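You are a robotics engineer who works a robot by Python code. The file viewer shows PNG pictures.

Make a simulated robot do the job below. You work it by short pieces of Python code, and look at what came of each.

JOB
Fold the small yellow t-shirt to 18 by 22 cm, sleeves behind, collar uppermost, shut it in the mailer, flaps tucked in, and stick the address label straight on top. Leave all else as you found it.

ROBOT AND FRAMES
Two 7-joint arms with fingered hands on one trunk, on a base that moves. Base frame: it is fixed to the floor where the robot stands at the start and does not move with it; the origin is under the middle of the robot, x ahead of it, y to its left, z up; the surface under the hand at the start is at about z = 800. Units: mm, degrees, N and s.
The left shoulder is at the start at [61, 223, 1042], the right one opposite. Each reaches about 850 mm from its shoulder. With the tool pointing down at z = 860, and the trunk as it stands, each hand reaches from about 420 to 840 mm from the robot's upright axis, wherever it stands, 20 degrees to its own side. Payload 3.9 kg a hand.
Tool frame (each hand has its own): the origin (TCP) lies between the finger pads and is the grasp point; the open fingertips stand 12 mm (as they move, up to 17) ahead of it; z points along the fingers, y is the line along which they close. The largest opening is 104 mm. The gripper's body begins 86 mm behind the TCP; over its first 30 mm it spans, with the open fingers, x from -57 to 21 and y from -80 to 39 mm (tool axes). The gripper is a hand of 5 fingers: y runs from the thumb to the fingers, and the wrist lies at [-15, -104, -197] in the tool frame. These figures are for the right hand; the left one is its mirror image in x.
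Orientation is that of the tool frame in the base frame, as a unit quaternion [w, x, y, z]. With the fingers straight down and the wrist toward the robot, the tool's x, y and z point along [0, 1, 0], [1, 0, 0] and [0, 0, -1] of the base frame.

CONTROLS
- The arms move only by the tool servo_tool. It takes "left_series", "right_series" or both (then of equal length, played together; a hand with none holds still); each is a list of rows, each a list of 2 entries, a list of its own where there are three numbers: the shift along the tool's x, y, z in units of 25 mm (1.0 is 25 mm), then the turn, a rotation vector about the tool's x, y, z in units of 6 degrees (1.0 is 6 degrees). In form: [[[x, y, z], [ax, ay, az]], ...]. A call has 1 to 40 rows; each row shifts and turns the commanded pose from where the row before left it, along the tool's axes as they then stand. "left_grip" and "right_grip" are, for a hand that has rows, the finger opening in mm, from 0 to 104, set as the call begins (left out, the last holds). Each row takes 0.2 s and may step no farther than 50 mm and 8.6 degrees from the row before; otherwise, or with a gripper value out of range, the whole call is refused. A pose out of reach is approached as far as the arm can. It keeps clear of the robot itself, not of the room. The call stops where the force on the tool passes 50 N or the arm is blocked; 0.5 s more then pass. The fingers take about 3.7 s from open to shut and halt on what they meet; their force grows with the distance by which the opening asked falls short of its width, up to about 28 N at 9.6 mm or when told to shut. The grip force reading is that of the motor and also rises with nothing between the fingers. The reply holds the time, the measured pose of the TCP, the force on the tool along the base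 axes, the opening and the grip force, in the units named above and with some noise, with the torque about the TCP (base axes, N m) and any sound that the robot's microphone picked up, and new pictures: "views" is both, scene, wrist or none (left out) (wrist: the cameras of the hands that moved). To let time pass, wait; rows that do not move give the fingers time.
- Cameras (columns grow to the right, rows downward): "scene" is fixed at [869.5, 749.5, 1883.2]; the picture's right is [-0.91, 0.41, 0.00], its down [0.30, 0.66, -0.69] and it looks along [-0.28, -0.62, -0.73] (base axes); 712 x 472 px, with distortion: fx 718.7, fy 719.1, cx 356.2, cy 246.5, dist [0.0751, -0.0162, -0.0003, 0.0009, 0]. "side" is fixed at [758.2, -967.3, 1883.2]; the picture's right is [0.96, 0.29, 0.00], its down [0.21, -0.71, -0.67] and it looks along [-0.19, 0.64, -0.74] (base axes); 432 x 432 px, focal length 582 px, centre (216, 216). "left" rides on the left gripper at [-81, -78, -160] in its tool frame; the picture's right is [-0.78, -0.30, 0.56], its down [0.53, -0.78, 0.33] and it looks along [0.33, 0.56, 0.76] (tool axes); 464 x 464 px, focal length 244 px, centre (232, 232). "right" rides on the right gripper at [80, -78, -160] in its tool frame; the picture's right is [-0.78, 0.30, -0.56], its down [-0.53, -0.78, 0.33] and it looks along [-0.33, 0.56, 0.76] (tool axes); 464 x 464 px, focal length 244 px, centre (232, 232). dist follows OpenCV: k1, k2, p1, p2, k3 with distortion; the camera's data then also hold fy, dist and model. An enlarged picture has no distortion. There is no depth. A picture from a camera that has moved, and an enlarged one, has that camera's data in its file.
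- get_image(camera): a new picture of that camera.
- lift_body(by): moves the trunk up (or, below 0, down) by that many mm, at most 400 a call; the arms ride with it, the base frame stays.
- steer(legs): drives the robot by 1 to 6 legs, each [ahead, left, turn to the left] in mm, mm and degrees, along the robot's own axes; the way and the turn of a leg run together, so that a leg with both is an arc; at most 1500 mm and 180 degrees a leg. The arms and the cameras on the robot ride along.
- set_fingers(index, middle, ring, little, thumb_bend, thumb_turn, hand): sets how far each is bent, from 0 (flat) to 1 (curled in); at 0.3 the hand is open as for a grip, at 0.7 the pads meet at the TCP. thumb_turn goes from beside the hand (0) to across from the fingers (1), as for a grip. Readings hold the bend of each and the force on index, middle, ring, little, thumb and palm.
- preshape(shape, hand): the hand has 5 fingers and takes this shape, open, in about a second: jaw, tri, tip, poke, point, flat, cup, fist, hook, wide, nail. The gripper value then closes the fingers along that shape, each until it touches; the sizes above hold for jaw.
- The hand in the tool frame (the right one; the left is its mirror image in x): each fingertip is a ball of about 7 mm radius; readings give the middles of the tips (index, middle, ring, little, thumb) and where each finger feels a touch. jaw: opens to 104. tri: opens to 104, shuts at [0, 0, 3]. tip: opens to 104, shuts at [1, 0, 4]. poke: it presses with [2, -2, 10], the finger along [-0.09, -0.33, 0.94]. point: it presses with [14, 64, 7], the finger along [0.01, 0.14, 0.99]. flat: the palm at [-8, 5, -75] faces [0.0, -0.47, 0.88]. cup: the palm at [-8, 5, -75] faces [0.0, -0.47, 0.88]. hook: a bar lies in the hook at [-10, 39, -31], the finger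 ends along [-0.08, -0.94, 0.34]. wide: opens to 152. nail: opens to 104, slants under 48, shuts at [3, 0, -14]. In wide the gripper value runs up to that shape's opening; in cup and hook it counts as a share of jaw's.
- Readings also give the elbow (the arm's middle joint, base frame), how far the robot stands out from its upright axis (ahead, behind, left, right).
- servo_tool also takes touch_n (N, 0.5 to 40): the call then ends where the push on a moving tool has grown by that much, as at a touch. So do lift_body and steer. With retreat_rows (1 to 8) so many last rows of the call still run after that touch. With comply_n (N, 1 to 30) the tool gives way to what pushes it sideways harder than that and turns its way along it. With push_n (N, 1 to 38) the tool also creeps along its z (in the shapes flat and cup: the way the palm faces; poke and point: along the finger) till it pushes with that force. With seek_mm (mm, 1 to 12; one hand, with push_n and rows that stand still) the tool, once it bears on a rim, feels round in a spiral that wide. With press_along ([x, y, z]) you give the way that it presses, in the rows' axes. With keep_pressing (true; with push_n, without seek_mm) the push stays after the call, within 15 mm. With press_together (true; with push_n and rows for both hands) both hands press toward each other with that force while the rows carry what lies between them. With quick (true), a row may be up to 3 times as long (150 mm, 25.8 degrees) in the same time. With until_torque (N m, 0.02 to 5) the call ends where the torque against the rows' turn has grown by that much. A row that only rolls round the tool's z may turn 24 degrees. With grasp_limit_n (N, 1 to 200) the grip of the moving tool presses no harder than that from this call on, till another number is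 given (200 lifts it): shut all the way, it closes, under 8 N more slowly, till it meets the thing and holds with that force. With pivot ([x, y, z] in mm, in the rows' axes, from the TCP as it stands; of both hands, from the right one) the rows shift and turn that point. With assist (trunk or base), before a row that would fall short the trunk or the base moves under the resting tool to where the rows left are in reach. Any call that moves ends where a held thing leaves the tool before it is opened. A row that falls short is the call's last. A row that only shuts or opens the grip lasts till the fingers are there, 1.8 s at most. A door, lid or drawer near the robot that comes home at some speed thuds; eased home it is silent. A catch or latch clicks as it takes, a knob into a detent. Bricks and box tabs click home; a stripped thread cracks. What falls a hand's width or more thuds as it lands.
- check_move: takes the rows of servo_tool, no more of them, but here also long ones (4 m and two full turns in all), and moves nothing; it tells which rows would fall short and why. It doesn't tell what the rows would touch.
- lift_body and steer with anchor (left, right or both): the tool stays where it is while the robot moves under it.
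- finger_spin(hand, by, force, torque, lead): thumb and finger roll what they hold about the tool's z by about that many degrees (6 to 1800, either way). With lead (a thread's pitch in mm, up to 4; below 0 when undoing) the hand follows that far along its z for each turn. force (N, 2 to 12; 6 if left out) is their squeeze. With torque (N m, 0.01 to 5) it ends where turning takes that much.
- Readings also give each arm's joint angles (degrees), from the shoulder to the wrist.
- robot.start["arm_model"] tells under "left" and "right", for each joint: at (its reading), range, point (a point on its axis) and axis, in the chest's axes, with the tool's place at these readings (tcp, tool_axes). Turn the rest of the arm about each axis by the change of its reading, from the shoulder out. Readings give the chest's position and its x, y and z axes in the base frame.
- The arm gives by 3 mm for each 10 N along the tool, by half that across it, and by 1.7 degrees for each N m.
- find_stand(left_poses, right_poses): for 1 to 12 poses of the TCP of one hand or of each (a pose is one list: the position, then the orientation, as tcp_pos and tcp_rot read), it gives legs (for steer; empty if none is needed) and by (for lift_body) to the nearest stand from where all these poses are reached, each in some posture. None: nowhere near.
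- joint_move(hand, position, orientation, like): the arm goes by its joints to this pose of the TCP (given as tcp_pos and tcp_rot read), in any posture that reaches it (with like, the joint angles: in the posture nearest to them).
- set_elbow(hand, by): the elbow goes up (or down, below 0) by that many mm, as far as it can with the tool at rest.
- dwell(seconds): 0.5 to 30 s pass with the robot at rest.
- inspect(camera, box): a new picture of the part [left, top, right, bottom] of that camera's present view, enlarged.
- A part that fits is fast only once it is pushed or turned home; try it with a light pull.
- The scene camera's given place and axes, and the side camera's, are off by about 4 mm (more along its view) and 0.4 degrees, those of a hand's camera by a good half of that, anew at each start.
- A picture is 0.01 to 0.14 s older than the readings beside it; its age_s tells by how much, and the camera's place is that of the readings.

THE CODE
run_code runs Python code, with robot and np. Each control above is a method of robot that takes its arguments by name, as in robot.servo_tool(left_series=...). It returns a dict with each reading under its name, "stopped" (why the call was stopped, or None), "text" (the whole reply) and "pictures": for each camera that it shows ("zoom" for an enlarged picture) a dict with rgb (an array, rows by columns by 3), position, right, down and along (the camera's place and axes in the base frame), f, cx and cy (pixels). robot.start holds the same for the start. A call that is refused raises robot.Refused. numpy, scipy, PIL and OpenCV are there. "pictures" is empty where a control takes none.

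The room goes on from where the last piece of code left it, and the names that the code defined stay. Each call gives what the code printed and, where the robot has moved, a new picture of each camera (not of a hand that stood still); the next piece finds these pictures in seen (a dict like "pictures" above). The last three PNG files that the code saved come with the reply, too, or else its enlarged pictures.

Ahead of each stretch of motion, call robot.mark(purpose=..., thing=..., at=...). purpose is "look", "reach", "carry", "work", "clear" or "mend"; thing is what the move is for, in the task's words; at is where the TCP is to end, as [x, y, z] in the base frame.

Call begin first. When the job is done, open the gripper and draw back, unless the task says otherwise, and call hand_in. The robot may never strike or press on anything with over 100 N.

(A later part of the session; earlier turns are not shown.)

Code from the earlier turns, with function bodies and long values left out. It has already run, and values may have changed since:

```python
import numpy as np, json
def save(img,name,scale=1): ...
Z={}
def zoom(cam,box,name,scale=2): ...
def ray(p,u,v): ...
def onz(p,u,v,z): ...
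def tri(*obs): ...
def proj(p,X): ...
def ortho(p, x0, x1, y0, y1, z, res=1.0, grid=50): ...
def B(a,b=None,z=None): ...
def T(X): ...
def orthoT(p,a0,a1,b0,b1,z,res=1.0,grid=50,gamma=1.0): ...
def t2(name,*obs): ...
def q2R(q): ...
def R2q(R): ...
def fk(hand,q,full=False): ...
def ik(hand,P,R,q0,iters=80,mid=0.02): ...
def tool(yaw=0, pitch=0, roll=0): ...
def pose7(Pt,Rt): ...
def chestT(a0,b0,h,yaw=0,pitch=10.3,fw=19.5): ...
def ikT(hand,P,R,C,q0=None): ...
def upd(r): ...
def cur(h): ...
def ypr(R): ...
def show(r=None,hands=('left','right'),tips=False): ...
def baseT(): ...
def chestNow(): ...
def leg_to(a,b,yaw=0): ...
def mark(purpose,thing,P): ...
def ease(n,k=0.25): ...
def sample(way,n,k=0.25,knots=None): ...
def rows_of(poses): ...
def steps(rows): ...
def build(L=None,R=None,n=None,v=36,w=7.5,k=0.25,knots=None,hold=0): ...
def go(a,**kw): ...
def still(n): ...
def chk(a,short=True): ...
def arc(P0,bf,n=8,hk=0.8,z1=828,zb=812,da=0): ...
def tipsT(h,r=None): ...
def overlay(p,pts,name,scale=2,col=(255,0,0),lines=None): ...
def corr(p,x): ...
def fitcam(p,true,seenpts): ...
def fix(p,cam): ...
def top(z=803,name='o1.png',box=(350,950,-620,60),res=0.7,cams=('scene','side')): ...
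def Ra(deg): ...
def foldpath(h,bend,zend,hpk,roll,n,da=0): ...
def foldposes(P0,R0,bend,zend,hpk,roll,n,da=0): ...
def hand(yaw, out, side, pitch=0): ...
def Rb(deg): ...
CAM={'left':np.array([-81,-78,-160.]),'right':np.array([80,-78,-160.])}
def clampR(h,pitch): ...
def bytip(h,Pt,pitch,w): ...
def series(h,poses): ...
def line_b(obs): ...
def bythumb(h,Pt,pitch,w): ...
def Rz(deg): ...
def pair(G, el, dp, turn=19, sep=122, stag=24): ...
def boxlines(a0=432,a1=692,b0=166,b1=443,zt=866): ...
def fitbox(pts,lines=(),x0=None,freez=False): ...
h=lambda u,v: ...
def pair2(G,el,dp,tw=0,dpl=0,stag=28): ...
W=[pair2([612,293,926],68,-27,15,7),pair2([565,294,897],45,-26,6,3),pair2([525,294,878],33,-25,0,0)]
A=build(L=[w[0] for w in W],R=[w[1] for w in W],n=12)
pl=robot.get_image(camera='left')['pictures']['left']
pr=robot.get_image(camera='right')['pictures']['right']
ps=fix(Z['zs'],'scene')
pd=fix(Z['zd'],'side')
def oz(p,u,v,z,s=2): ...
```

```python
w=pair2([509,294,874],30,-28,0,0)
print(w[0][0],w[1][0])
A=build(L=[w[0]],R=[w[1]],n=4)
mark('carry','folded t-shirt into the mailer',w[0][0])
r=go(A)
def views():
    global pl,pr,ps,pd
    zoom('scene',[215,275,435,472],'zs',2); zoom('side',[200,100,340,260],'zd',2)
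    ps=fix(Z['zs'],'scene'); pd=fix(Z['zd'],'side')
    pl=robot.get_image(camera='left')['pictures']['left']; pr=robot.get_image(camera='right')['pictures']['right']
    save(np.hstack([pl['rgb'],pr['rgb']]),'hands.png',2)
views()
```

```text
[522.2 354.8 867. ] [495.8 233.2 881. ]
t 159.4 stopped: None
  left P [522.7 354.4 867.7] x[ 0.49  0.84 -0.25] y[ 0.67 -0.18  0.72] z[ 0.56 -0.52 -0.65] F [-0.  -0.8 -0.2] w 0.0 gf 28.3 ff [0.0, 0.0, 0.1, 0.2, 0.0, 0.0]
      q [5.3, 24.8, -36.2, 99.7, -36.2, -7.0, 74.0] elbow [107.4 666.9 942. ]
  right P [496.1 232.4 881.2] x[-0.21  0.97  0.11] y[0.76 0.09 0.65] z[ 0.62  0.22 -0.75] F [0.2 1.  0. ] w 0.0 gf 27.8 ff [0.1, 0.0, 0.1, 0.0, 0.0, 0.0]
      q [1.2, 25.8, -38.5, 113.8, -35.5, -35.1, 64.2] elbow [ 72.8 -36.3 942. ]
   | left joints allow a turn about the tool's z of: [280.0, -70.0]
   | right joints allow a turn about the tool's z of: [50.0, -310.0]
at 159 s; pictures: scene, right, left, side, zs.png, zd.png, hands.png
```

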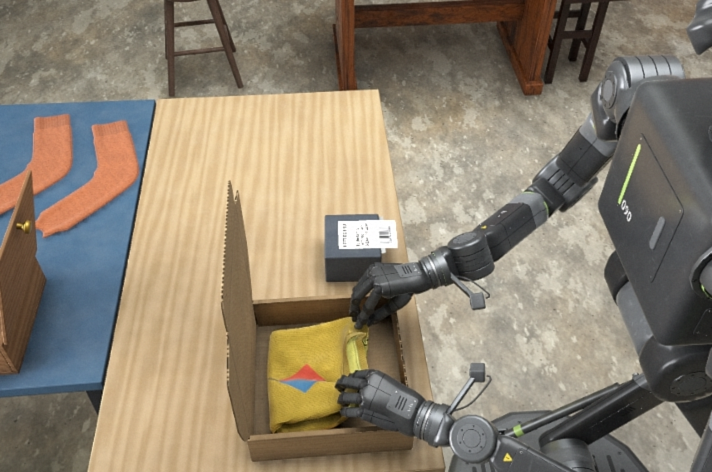

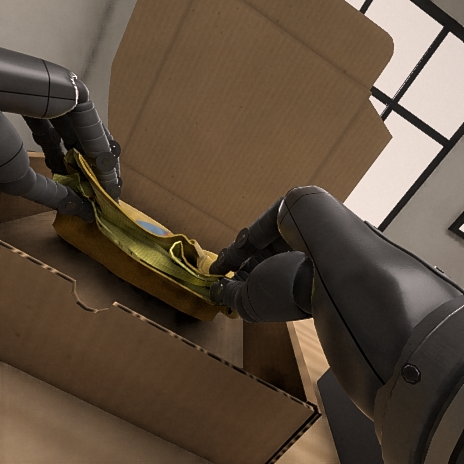

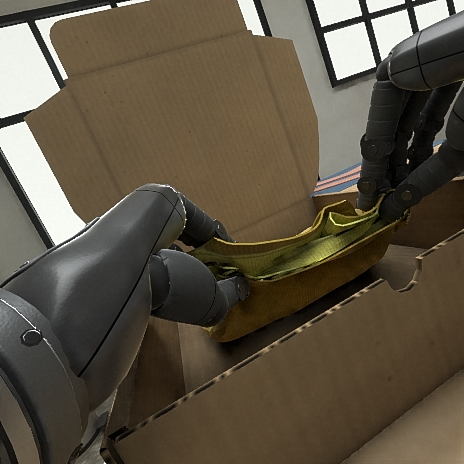

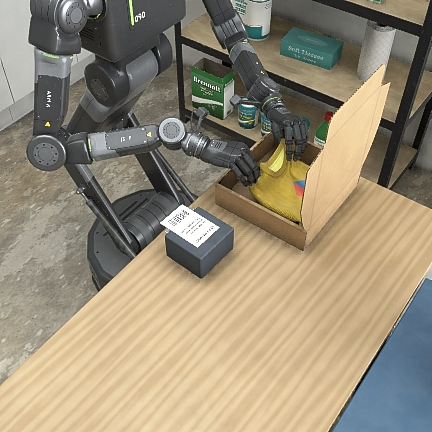

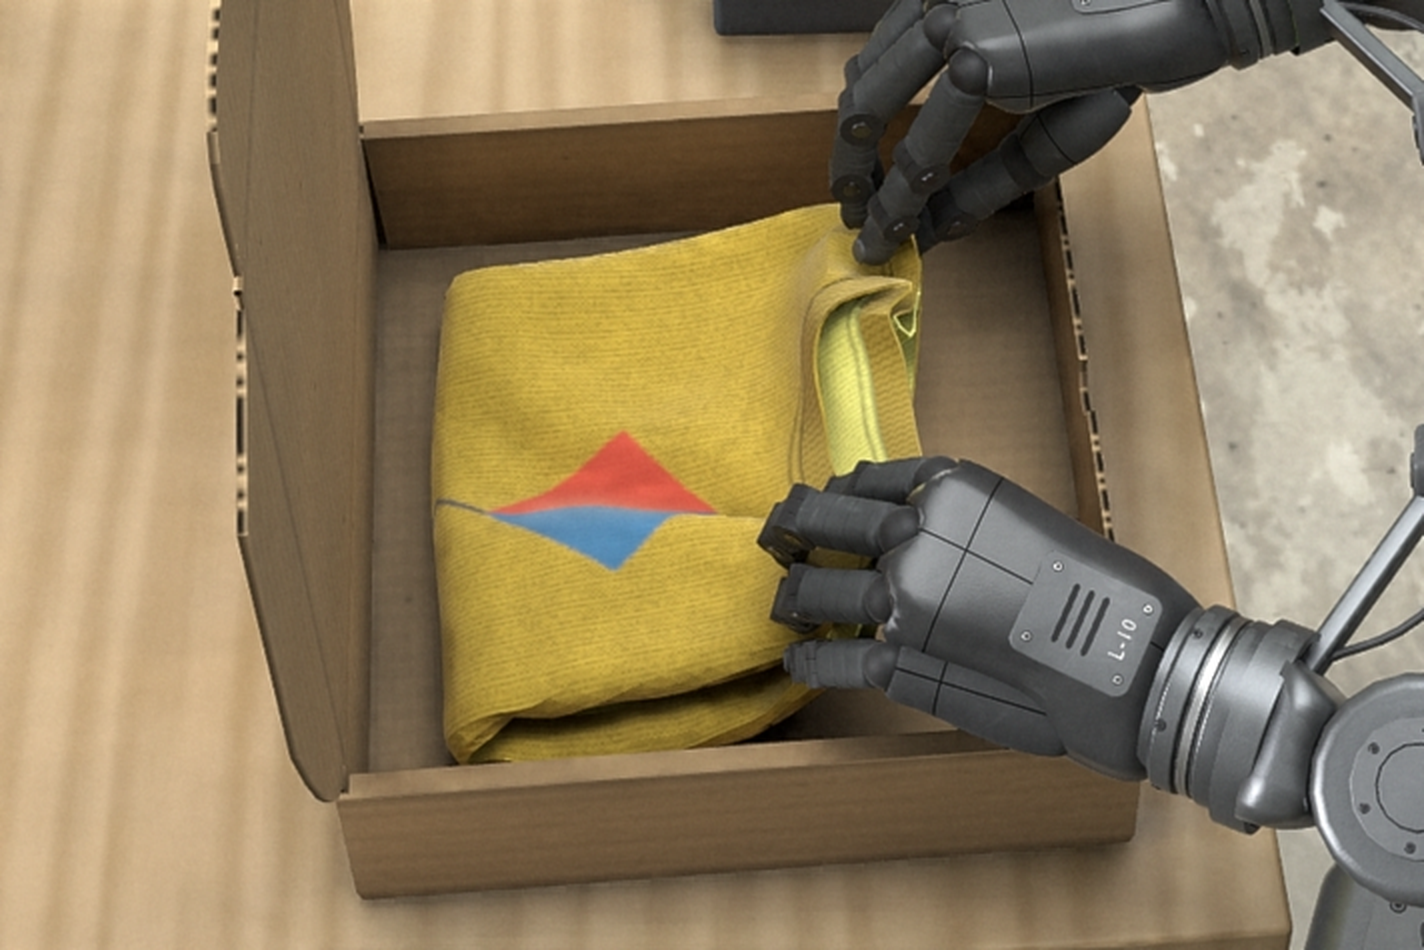

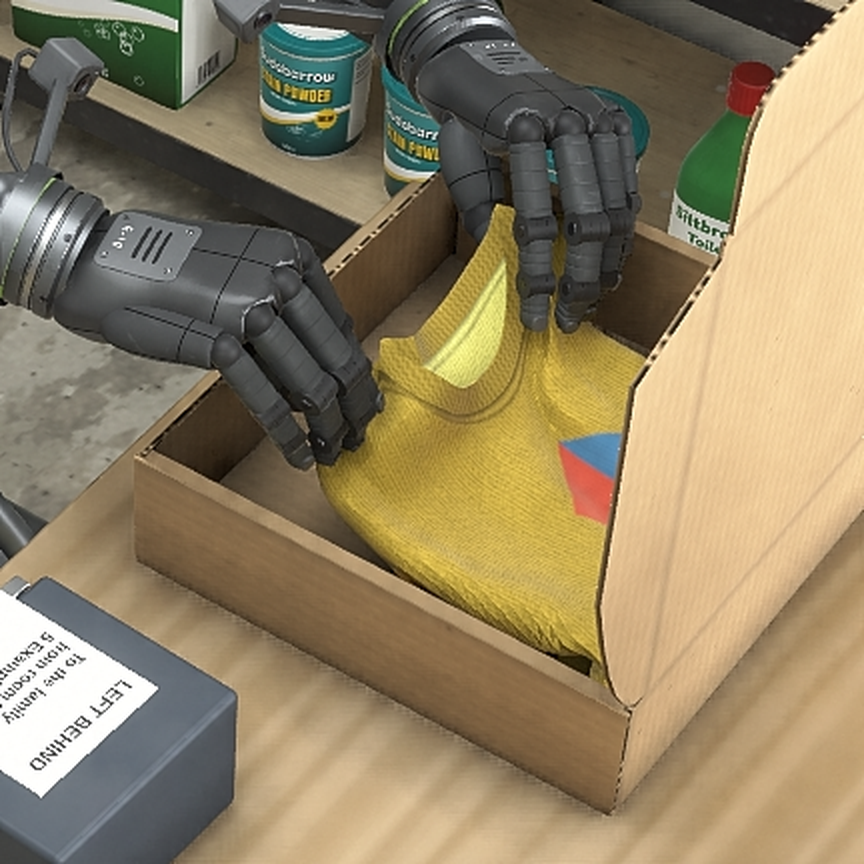

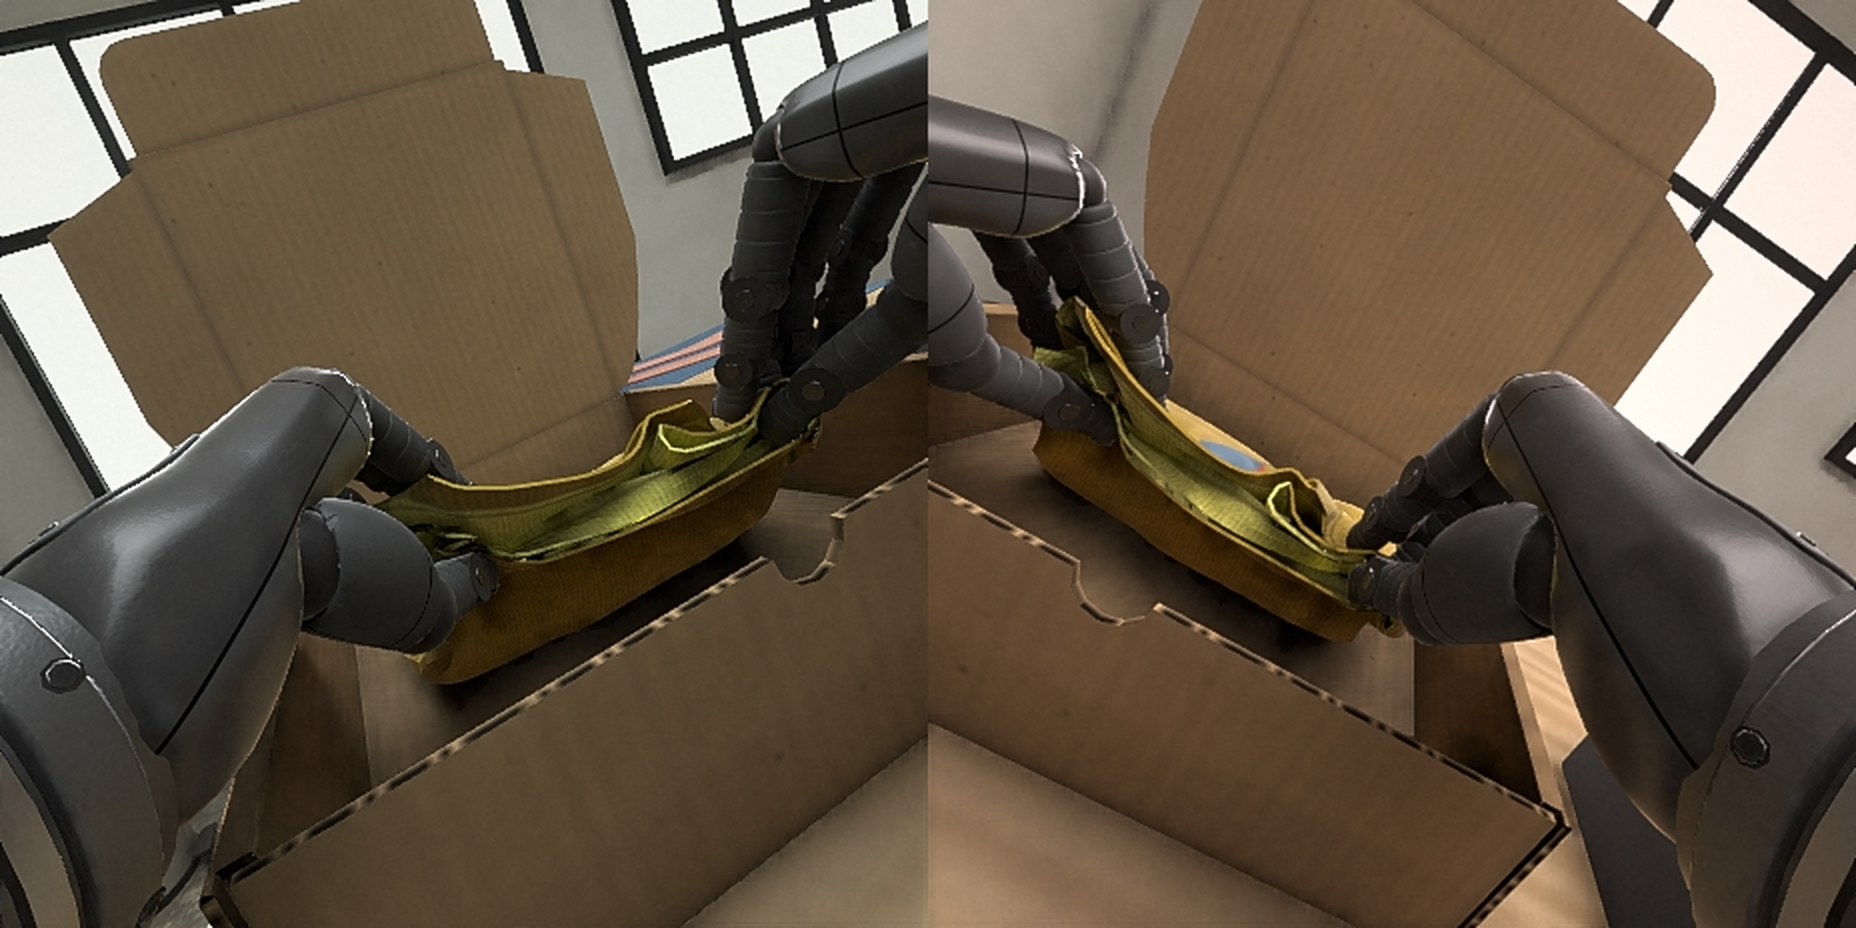

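```python
mark('clear','folded t-shirt',cur('left')[0])
r=go(dict(left_series=still(5),right_series=still(5)),left_grip=26,right_grip=26)
views(); print(tipsT('left'),tipsT('right'))
```

```text
t 161.2 stopped: None
  left P [522.4 354.4 867.2] x[ 0.49  0.83 -0.25] y[ 0.67 -0.18  0.72] z[ 0.55 -0.52 -0.65] F [-0.   0.3  0. ] w 26.0 gf 0.1 ff [0.0, 0.1, 0.0, 0.1, 0.1, 0.0]
      q [5.4, 24.9, -36.2, 99.6, -36.2, -6.9, 74.0] elbow [107.  667.9 942. ]
  right P [495.7 232.2 880.8] x[-0.21  0.97  0.11] y[0.76 0.09 0.64] z[ 0.62  0.22 -0.76] F [-0.1 -0.1  0.3] w 26.5 gf 0.1 ff [0.1, 0.0, 0.0, 0.0, 0.1, 0.0]
      q [1.1, 25.8, -38.5, 113.8, -35.6, -35.1, 64.3] elbow [ 71.9 -36.6 942. ]
   | left joints allow a turn about the tool's z of: [280.0, -70.0]
   | right joints allow a turn about the tool's z of: [50.0, -310.0]
[[534.7 344.5 880. ]
 [543.5 357.7 876.5]
 [549.7 373.8 875.6]
 [552.  392.5 880.7]
 [509.9 356.7 849.4]] [[511.9 241.7 892. ]
 [515.8 224.3 889.1]
 [518.1 207.  891.8]
 [513.5 189.3 899.4]
 [481.9 230.8 865.6]]
at 161 s; pictures: scene, right, left, side, zs.png, zd.png, hands.png
```

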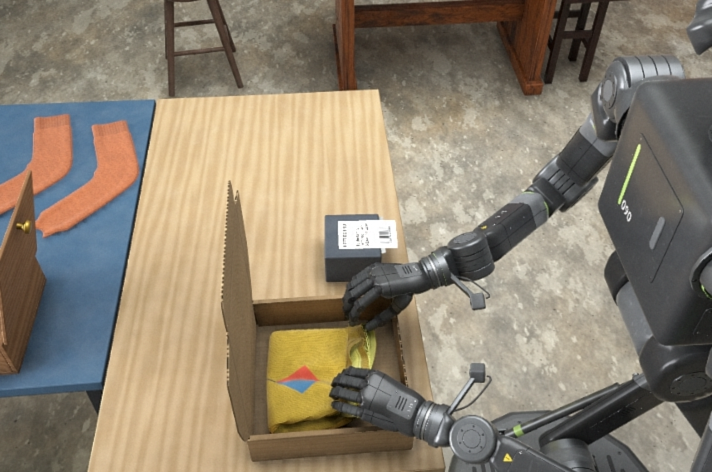

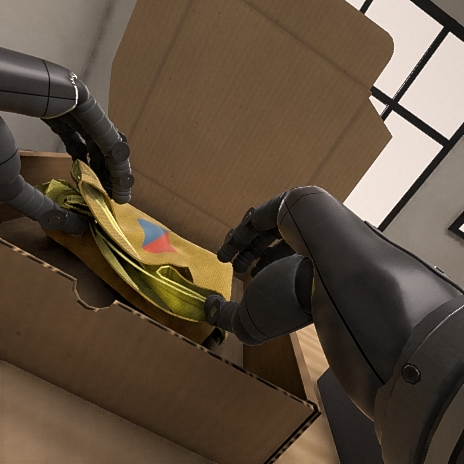

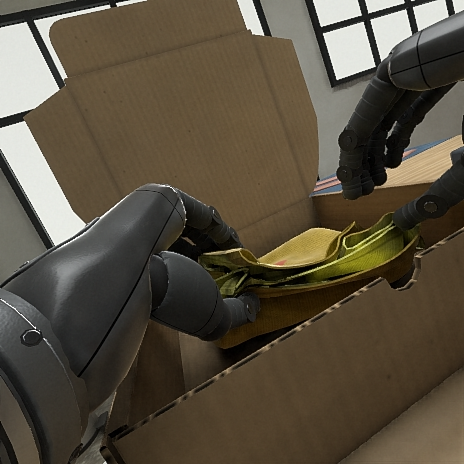

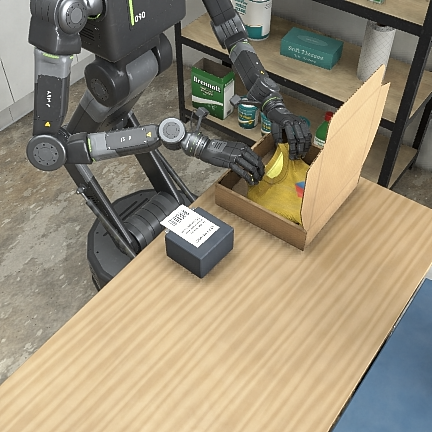

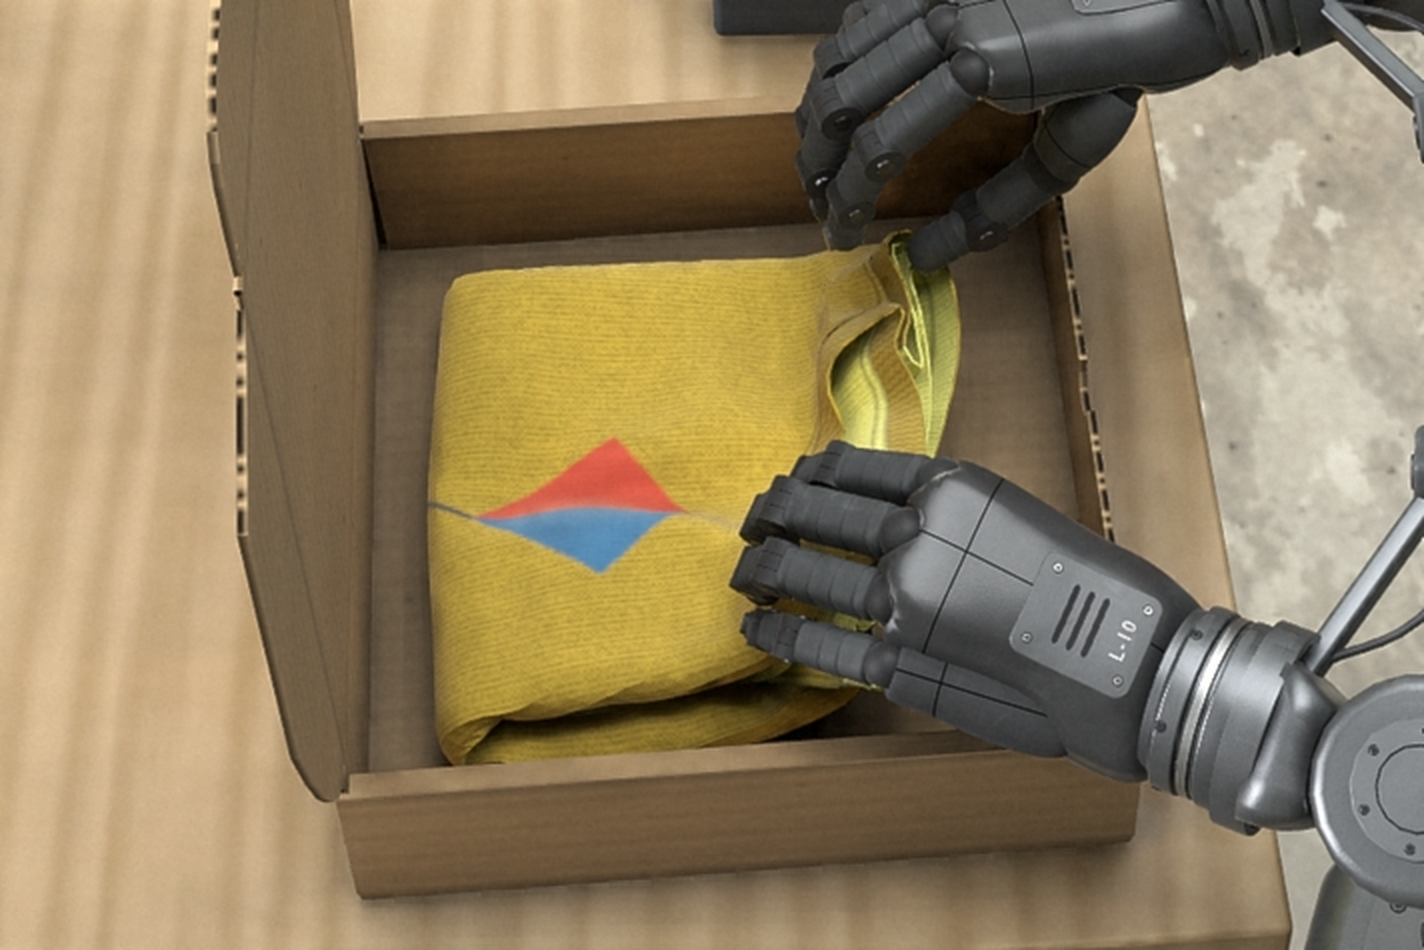

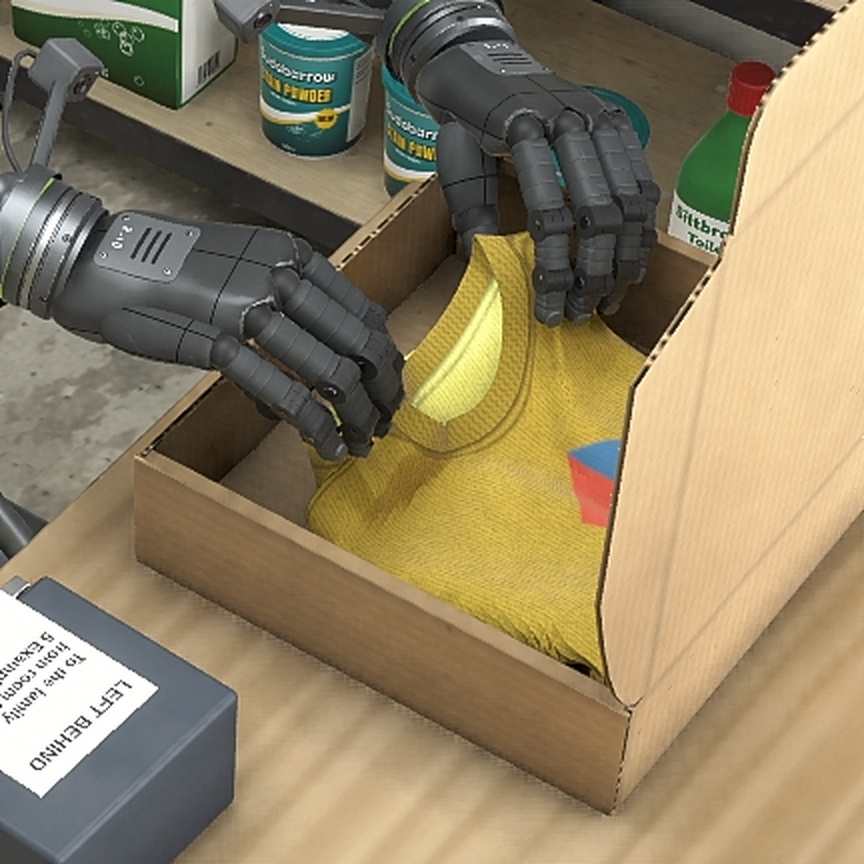

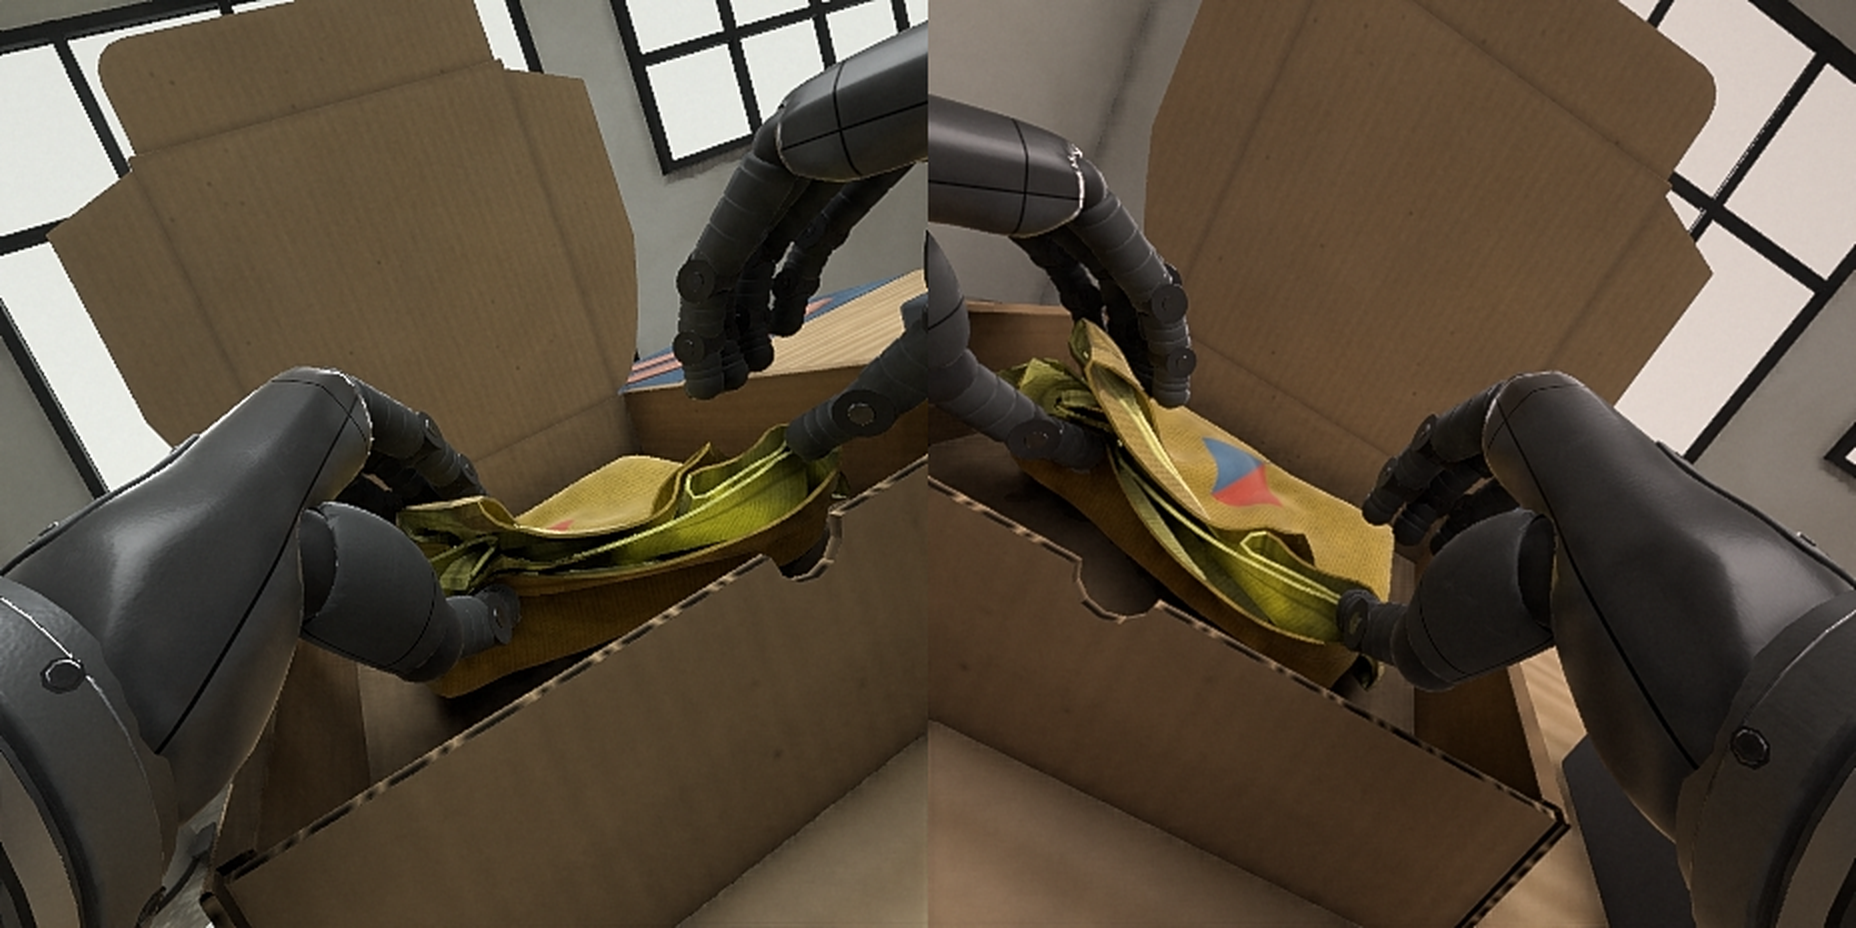

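```python
(Pl,Rl),(Pr,Rr)=cur('left'),cur('right')
L=[(Pl+[-28,8,14],Rl),(Pl+[-56,16,32],Rl),(Pl+[-85,30,75],Rl)]
R=[(Pr+[-25,-2,8],Rr),(Pr+[-46,-8,24],Rr),(Pr+[-65,-22,62],Rr)]
A=build(L=L,R=R,n=9,knots=[0,1,2,3.2]); chk(A)
mark('clear','folded t-shirt',L[-1][0])
r=go(A,touch_n=None) if False else go(A)
views()
```

```text
{'left_series': (9, array([19.6,  0. ])), 'right_series': (9, array([16.2,  0. ]))} every row is in reach
t 164.2 stopped: None
  left P [437.2 384.5 941.9] x[ 0.49  0.83 -0.25] y[ 0.67 -0.18  0.72] z[ 0.55 -0.52 -0.65] F [-0.1  0.4  0.1] w 26.0 gf 0.1 ff [0.0, 0.0, 0.0, 0.0, 0.0, 0.0]
      q [-4.3, 39.7, -36.2, 125.7, -32.3, -20.0, 74.7] elbow [ 61.  741.6 982. ]
  right P [430.8 210.8 942.7] x[-0.21  0.97  0.11] y[0.76 0.09 0.65] z[ 0.62  0.22 -0.76] F [-0.  -0.2  0.3] w 26.5 gf 0.0 ff [0.1, 0.0, 0.0, 0.1, 0.0, 0.0]
      q [-6.1, 34.4, -37.2, 133.4, -31.7, -44.9, 60.7] elbow [ 36.3 -79.4 965. ]
   | left joints allow a turn about the tool's z of: [290.0, -70.0]
   | right joints allow a turn about the tool's z of: [50.0, -110.0]
at 164 s; pictures: scene, right, left, side, zs.png, zd.png, hands.png
```

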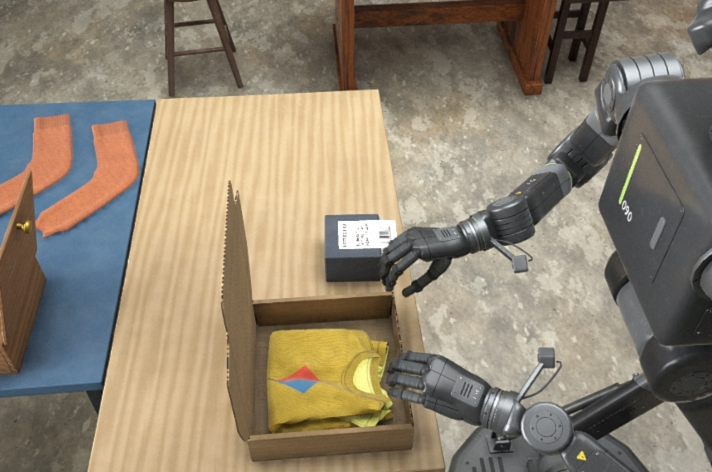

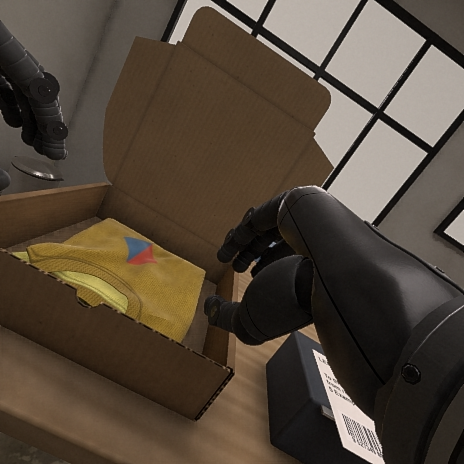

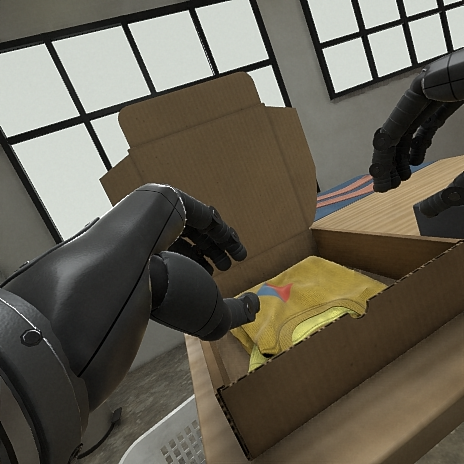

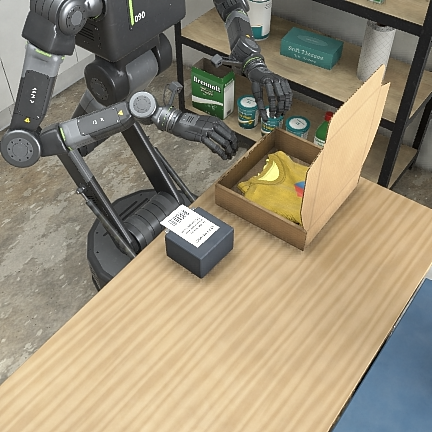

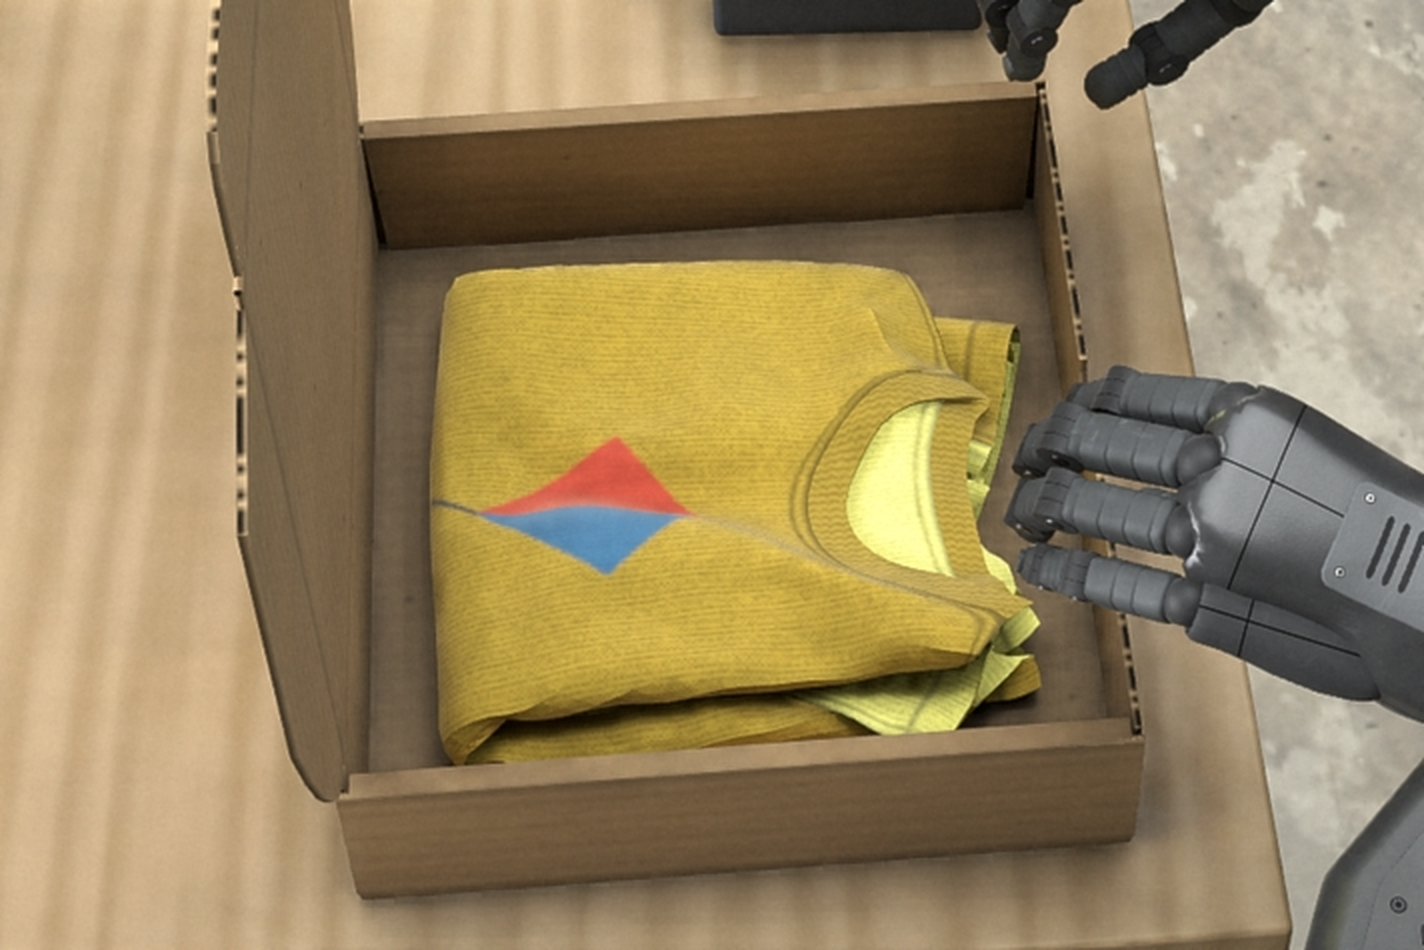

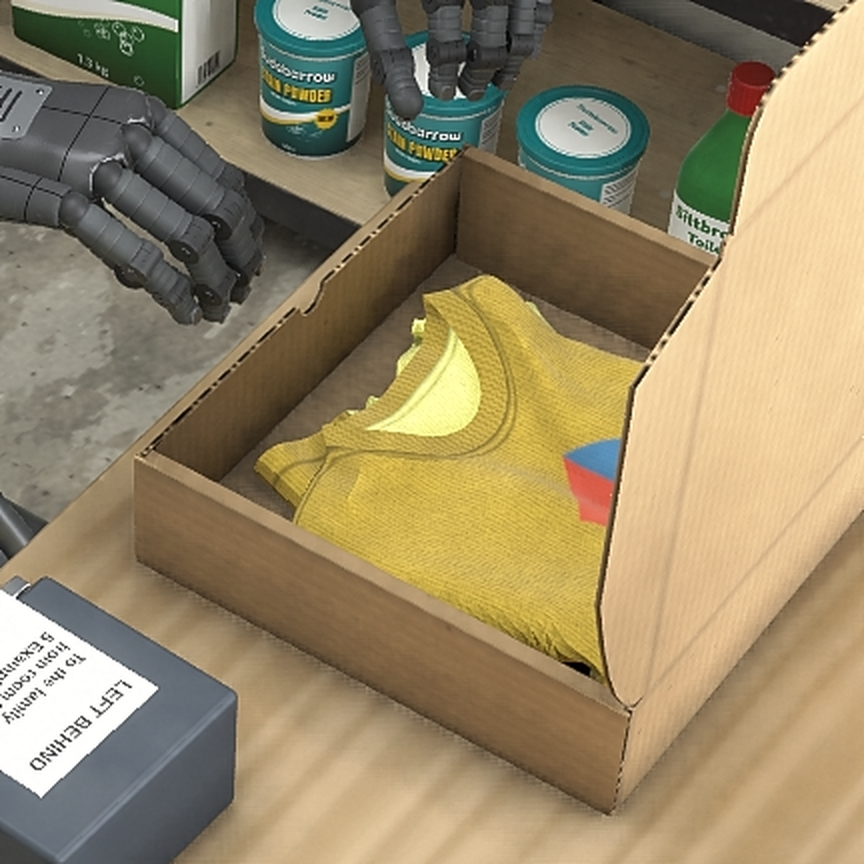

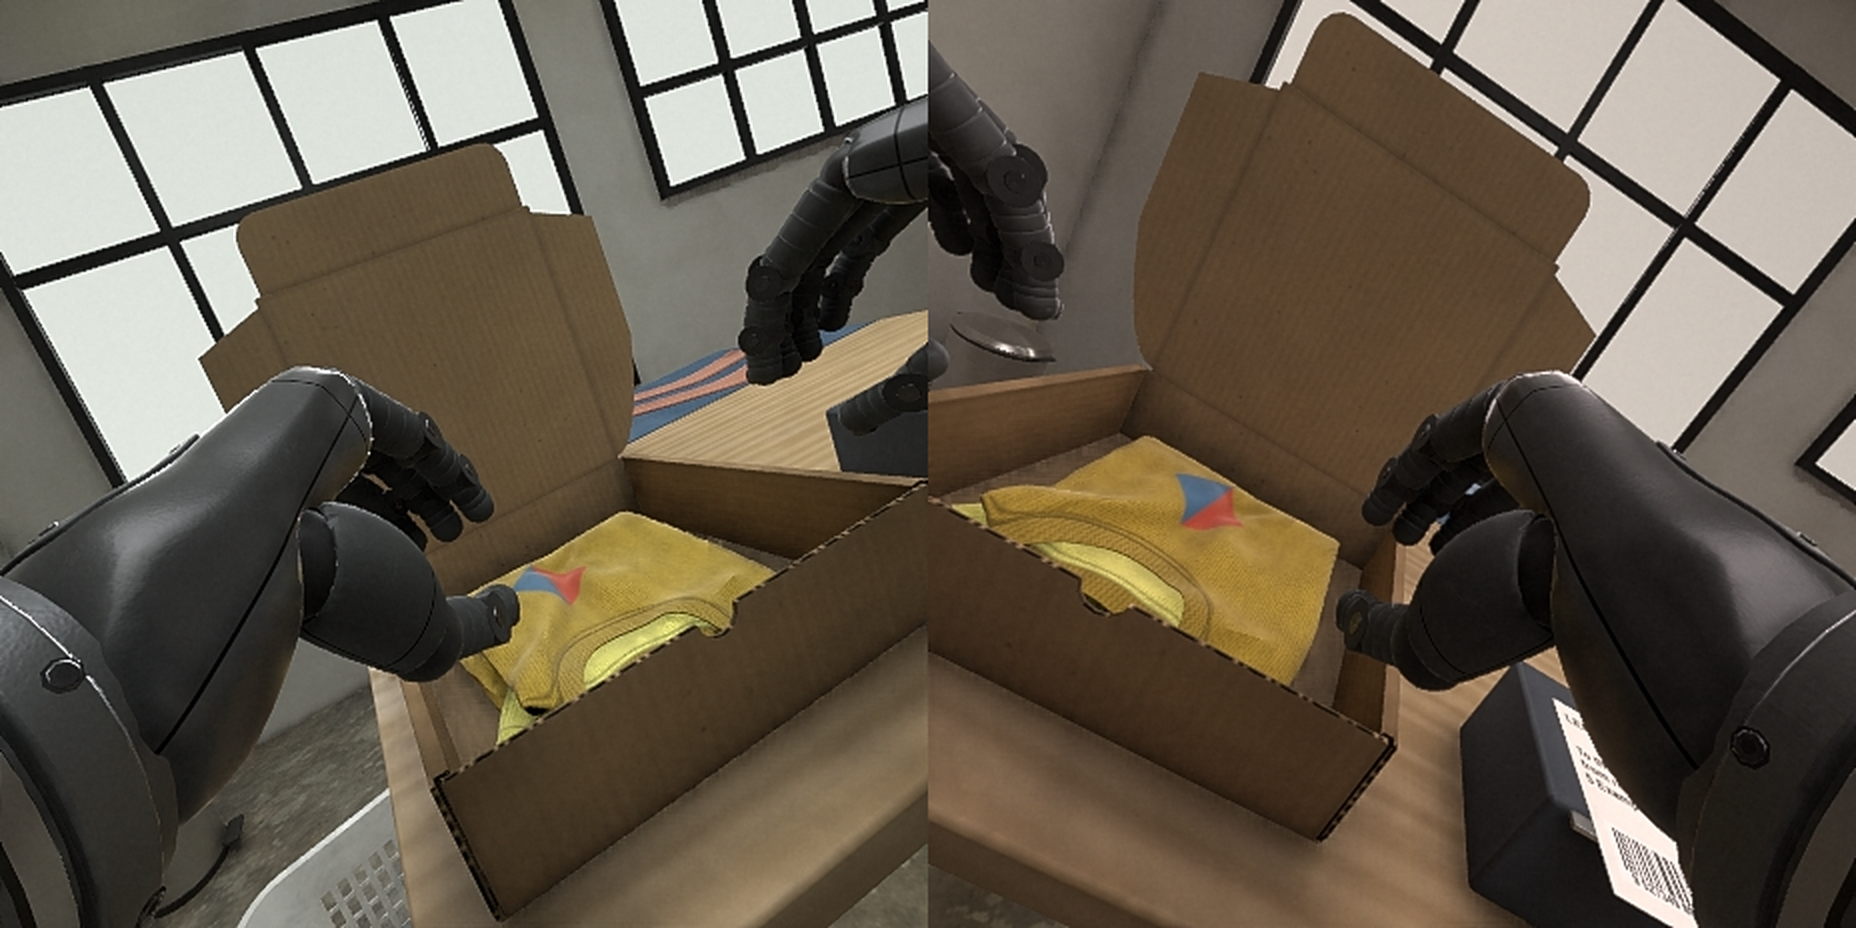

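```python
z1=fix(zoom('scene',[270,315,410,440],'z1',2),'scene'); z2=fix(zoom('side',[228,140,318,230],'z2',2),'side')
save(orthoT(z1,420,700,160,450,815,0.3,gamma=1.3),'top_scene.png')
print(z1['rgb'].shape,z2['rgb'].shape)
```

```text
(475, 712, 3) (432, 432, 3)
at 164 s; pictures: z1.png, z2.png, top_scene.png
```

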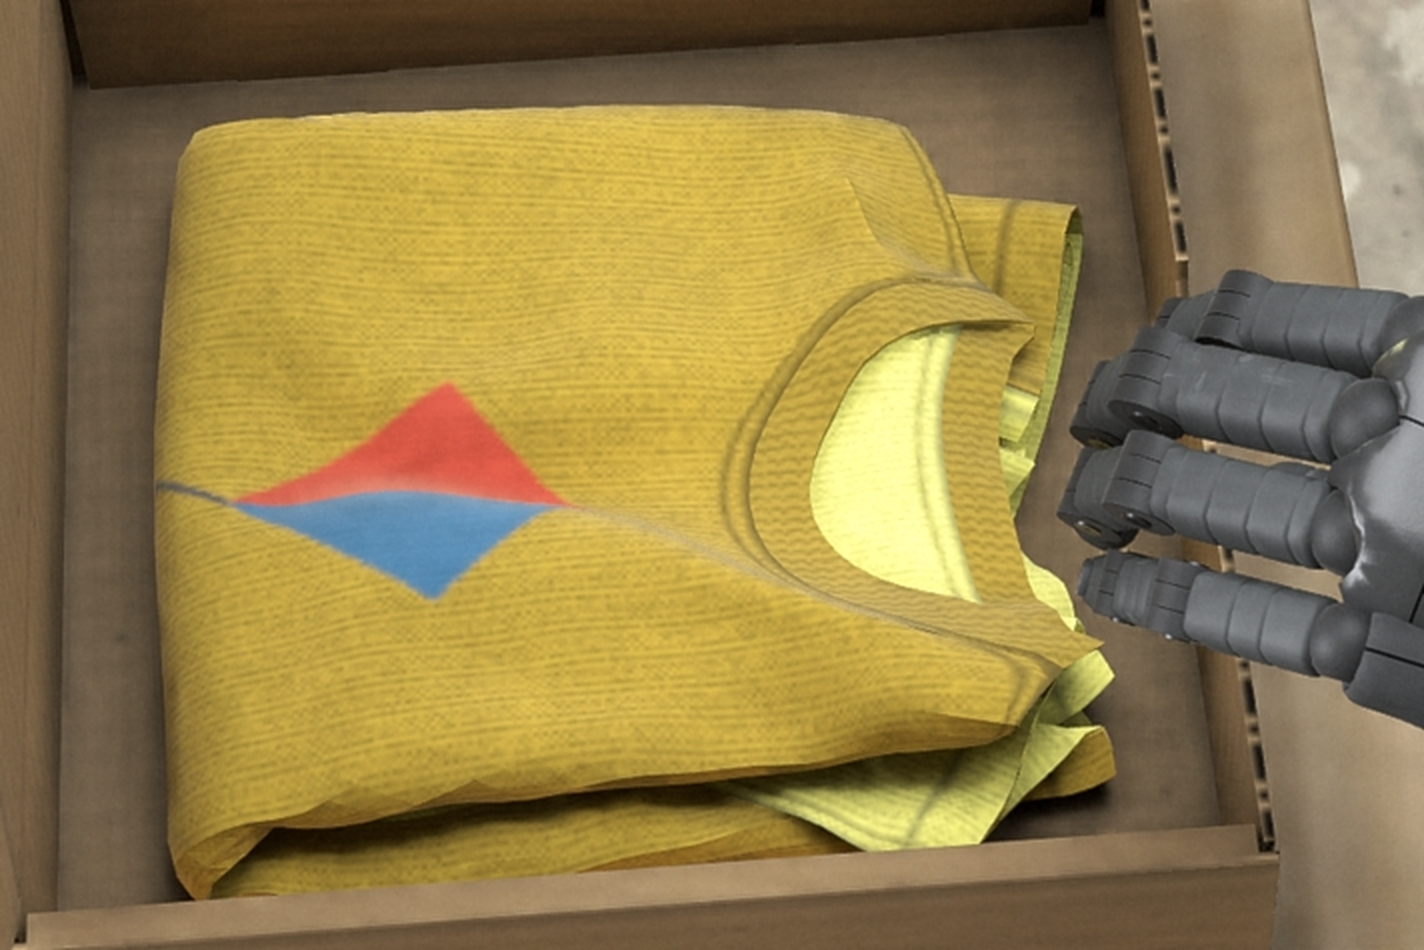

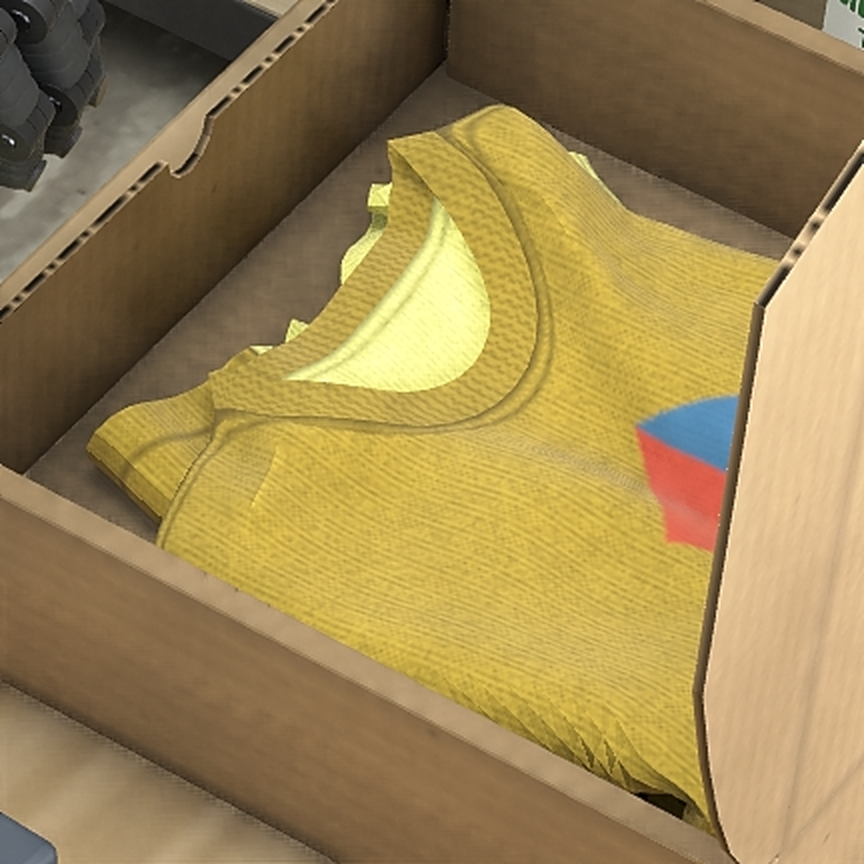

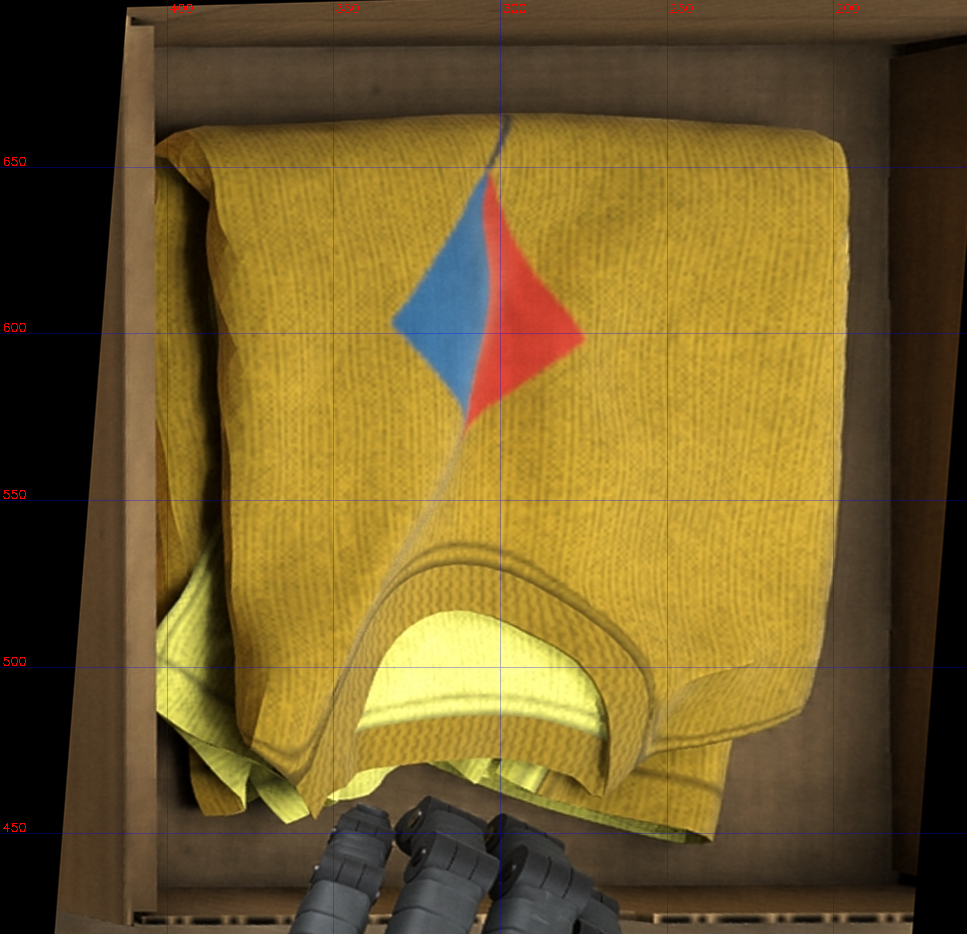

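```python
h=lambda p,u,v:(p,u/2,v/2)
t2('collar L',h(z1,1102,643),h(z2,388,141))
t2('collar R',h(z1,1033,322),h(z2,212,375))
t2('shoulder L',h(z1,1010,738),h(z2,505,105))
t2('hem R',h(z1,1082,212),h(z2,88,450))
t2('shoulder R',h(z1,903,125),h(z2,160,545))
t2('kite near',h(z1,578,507),h(z2,637,427))
t2('kite R',h(z1,448,382),h(z2,668,541))
for nm,u,v in [('green',578,153),('left edge1',640,215),('left edge2',770,260)]:
    print(nm,[oz(z2,u,v,z).tolist() for z in (805,815,825,835)])
zl=zoom('left',[200,240,400,400],'zl',2); zr=zoom('right',[0,200,220,360],'zr',2)
```

```text
collar L T [457.2 367.3 834.1] err [0.4, 0.4]
collar R T [462.8 272.9 820.6] err [0.8, 0.8]
shoulder L T [479.6 392.9 840.8] err [0.2, 0.2]
hem R T [447.3 236.6 812. ] err [1.0, 1.0]
shoulder R T [487.7 212.9 819.5] err [0.4, 0.4]
kite near T [569.7 318.7 827.1] err [0.2, 0.2]
kite R T [598.6 285.  829.8] err [0.7, 0.7]
green [[487.8, 423.7, 805.0], [493.0, 413.7, 815.0], [498.1, 403.8, 825.0], [503.3, 393.8, 835.0]]
left edge1 [[515.7, 412.0, 805.0], [520.6, 402.2, 815.0], [525.5, 392.3, 825.0], [530.4, 382.5, 835.0]]
left edge2 [[554.8, 417.9, 805.0], [559.3, 408.1, 815.0], [563.8, 398.2, 825.0], [568.3, 388.3, 835.0]]
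at 164 s; pictures: zl.png, zr.png
```

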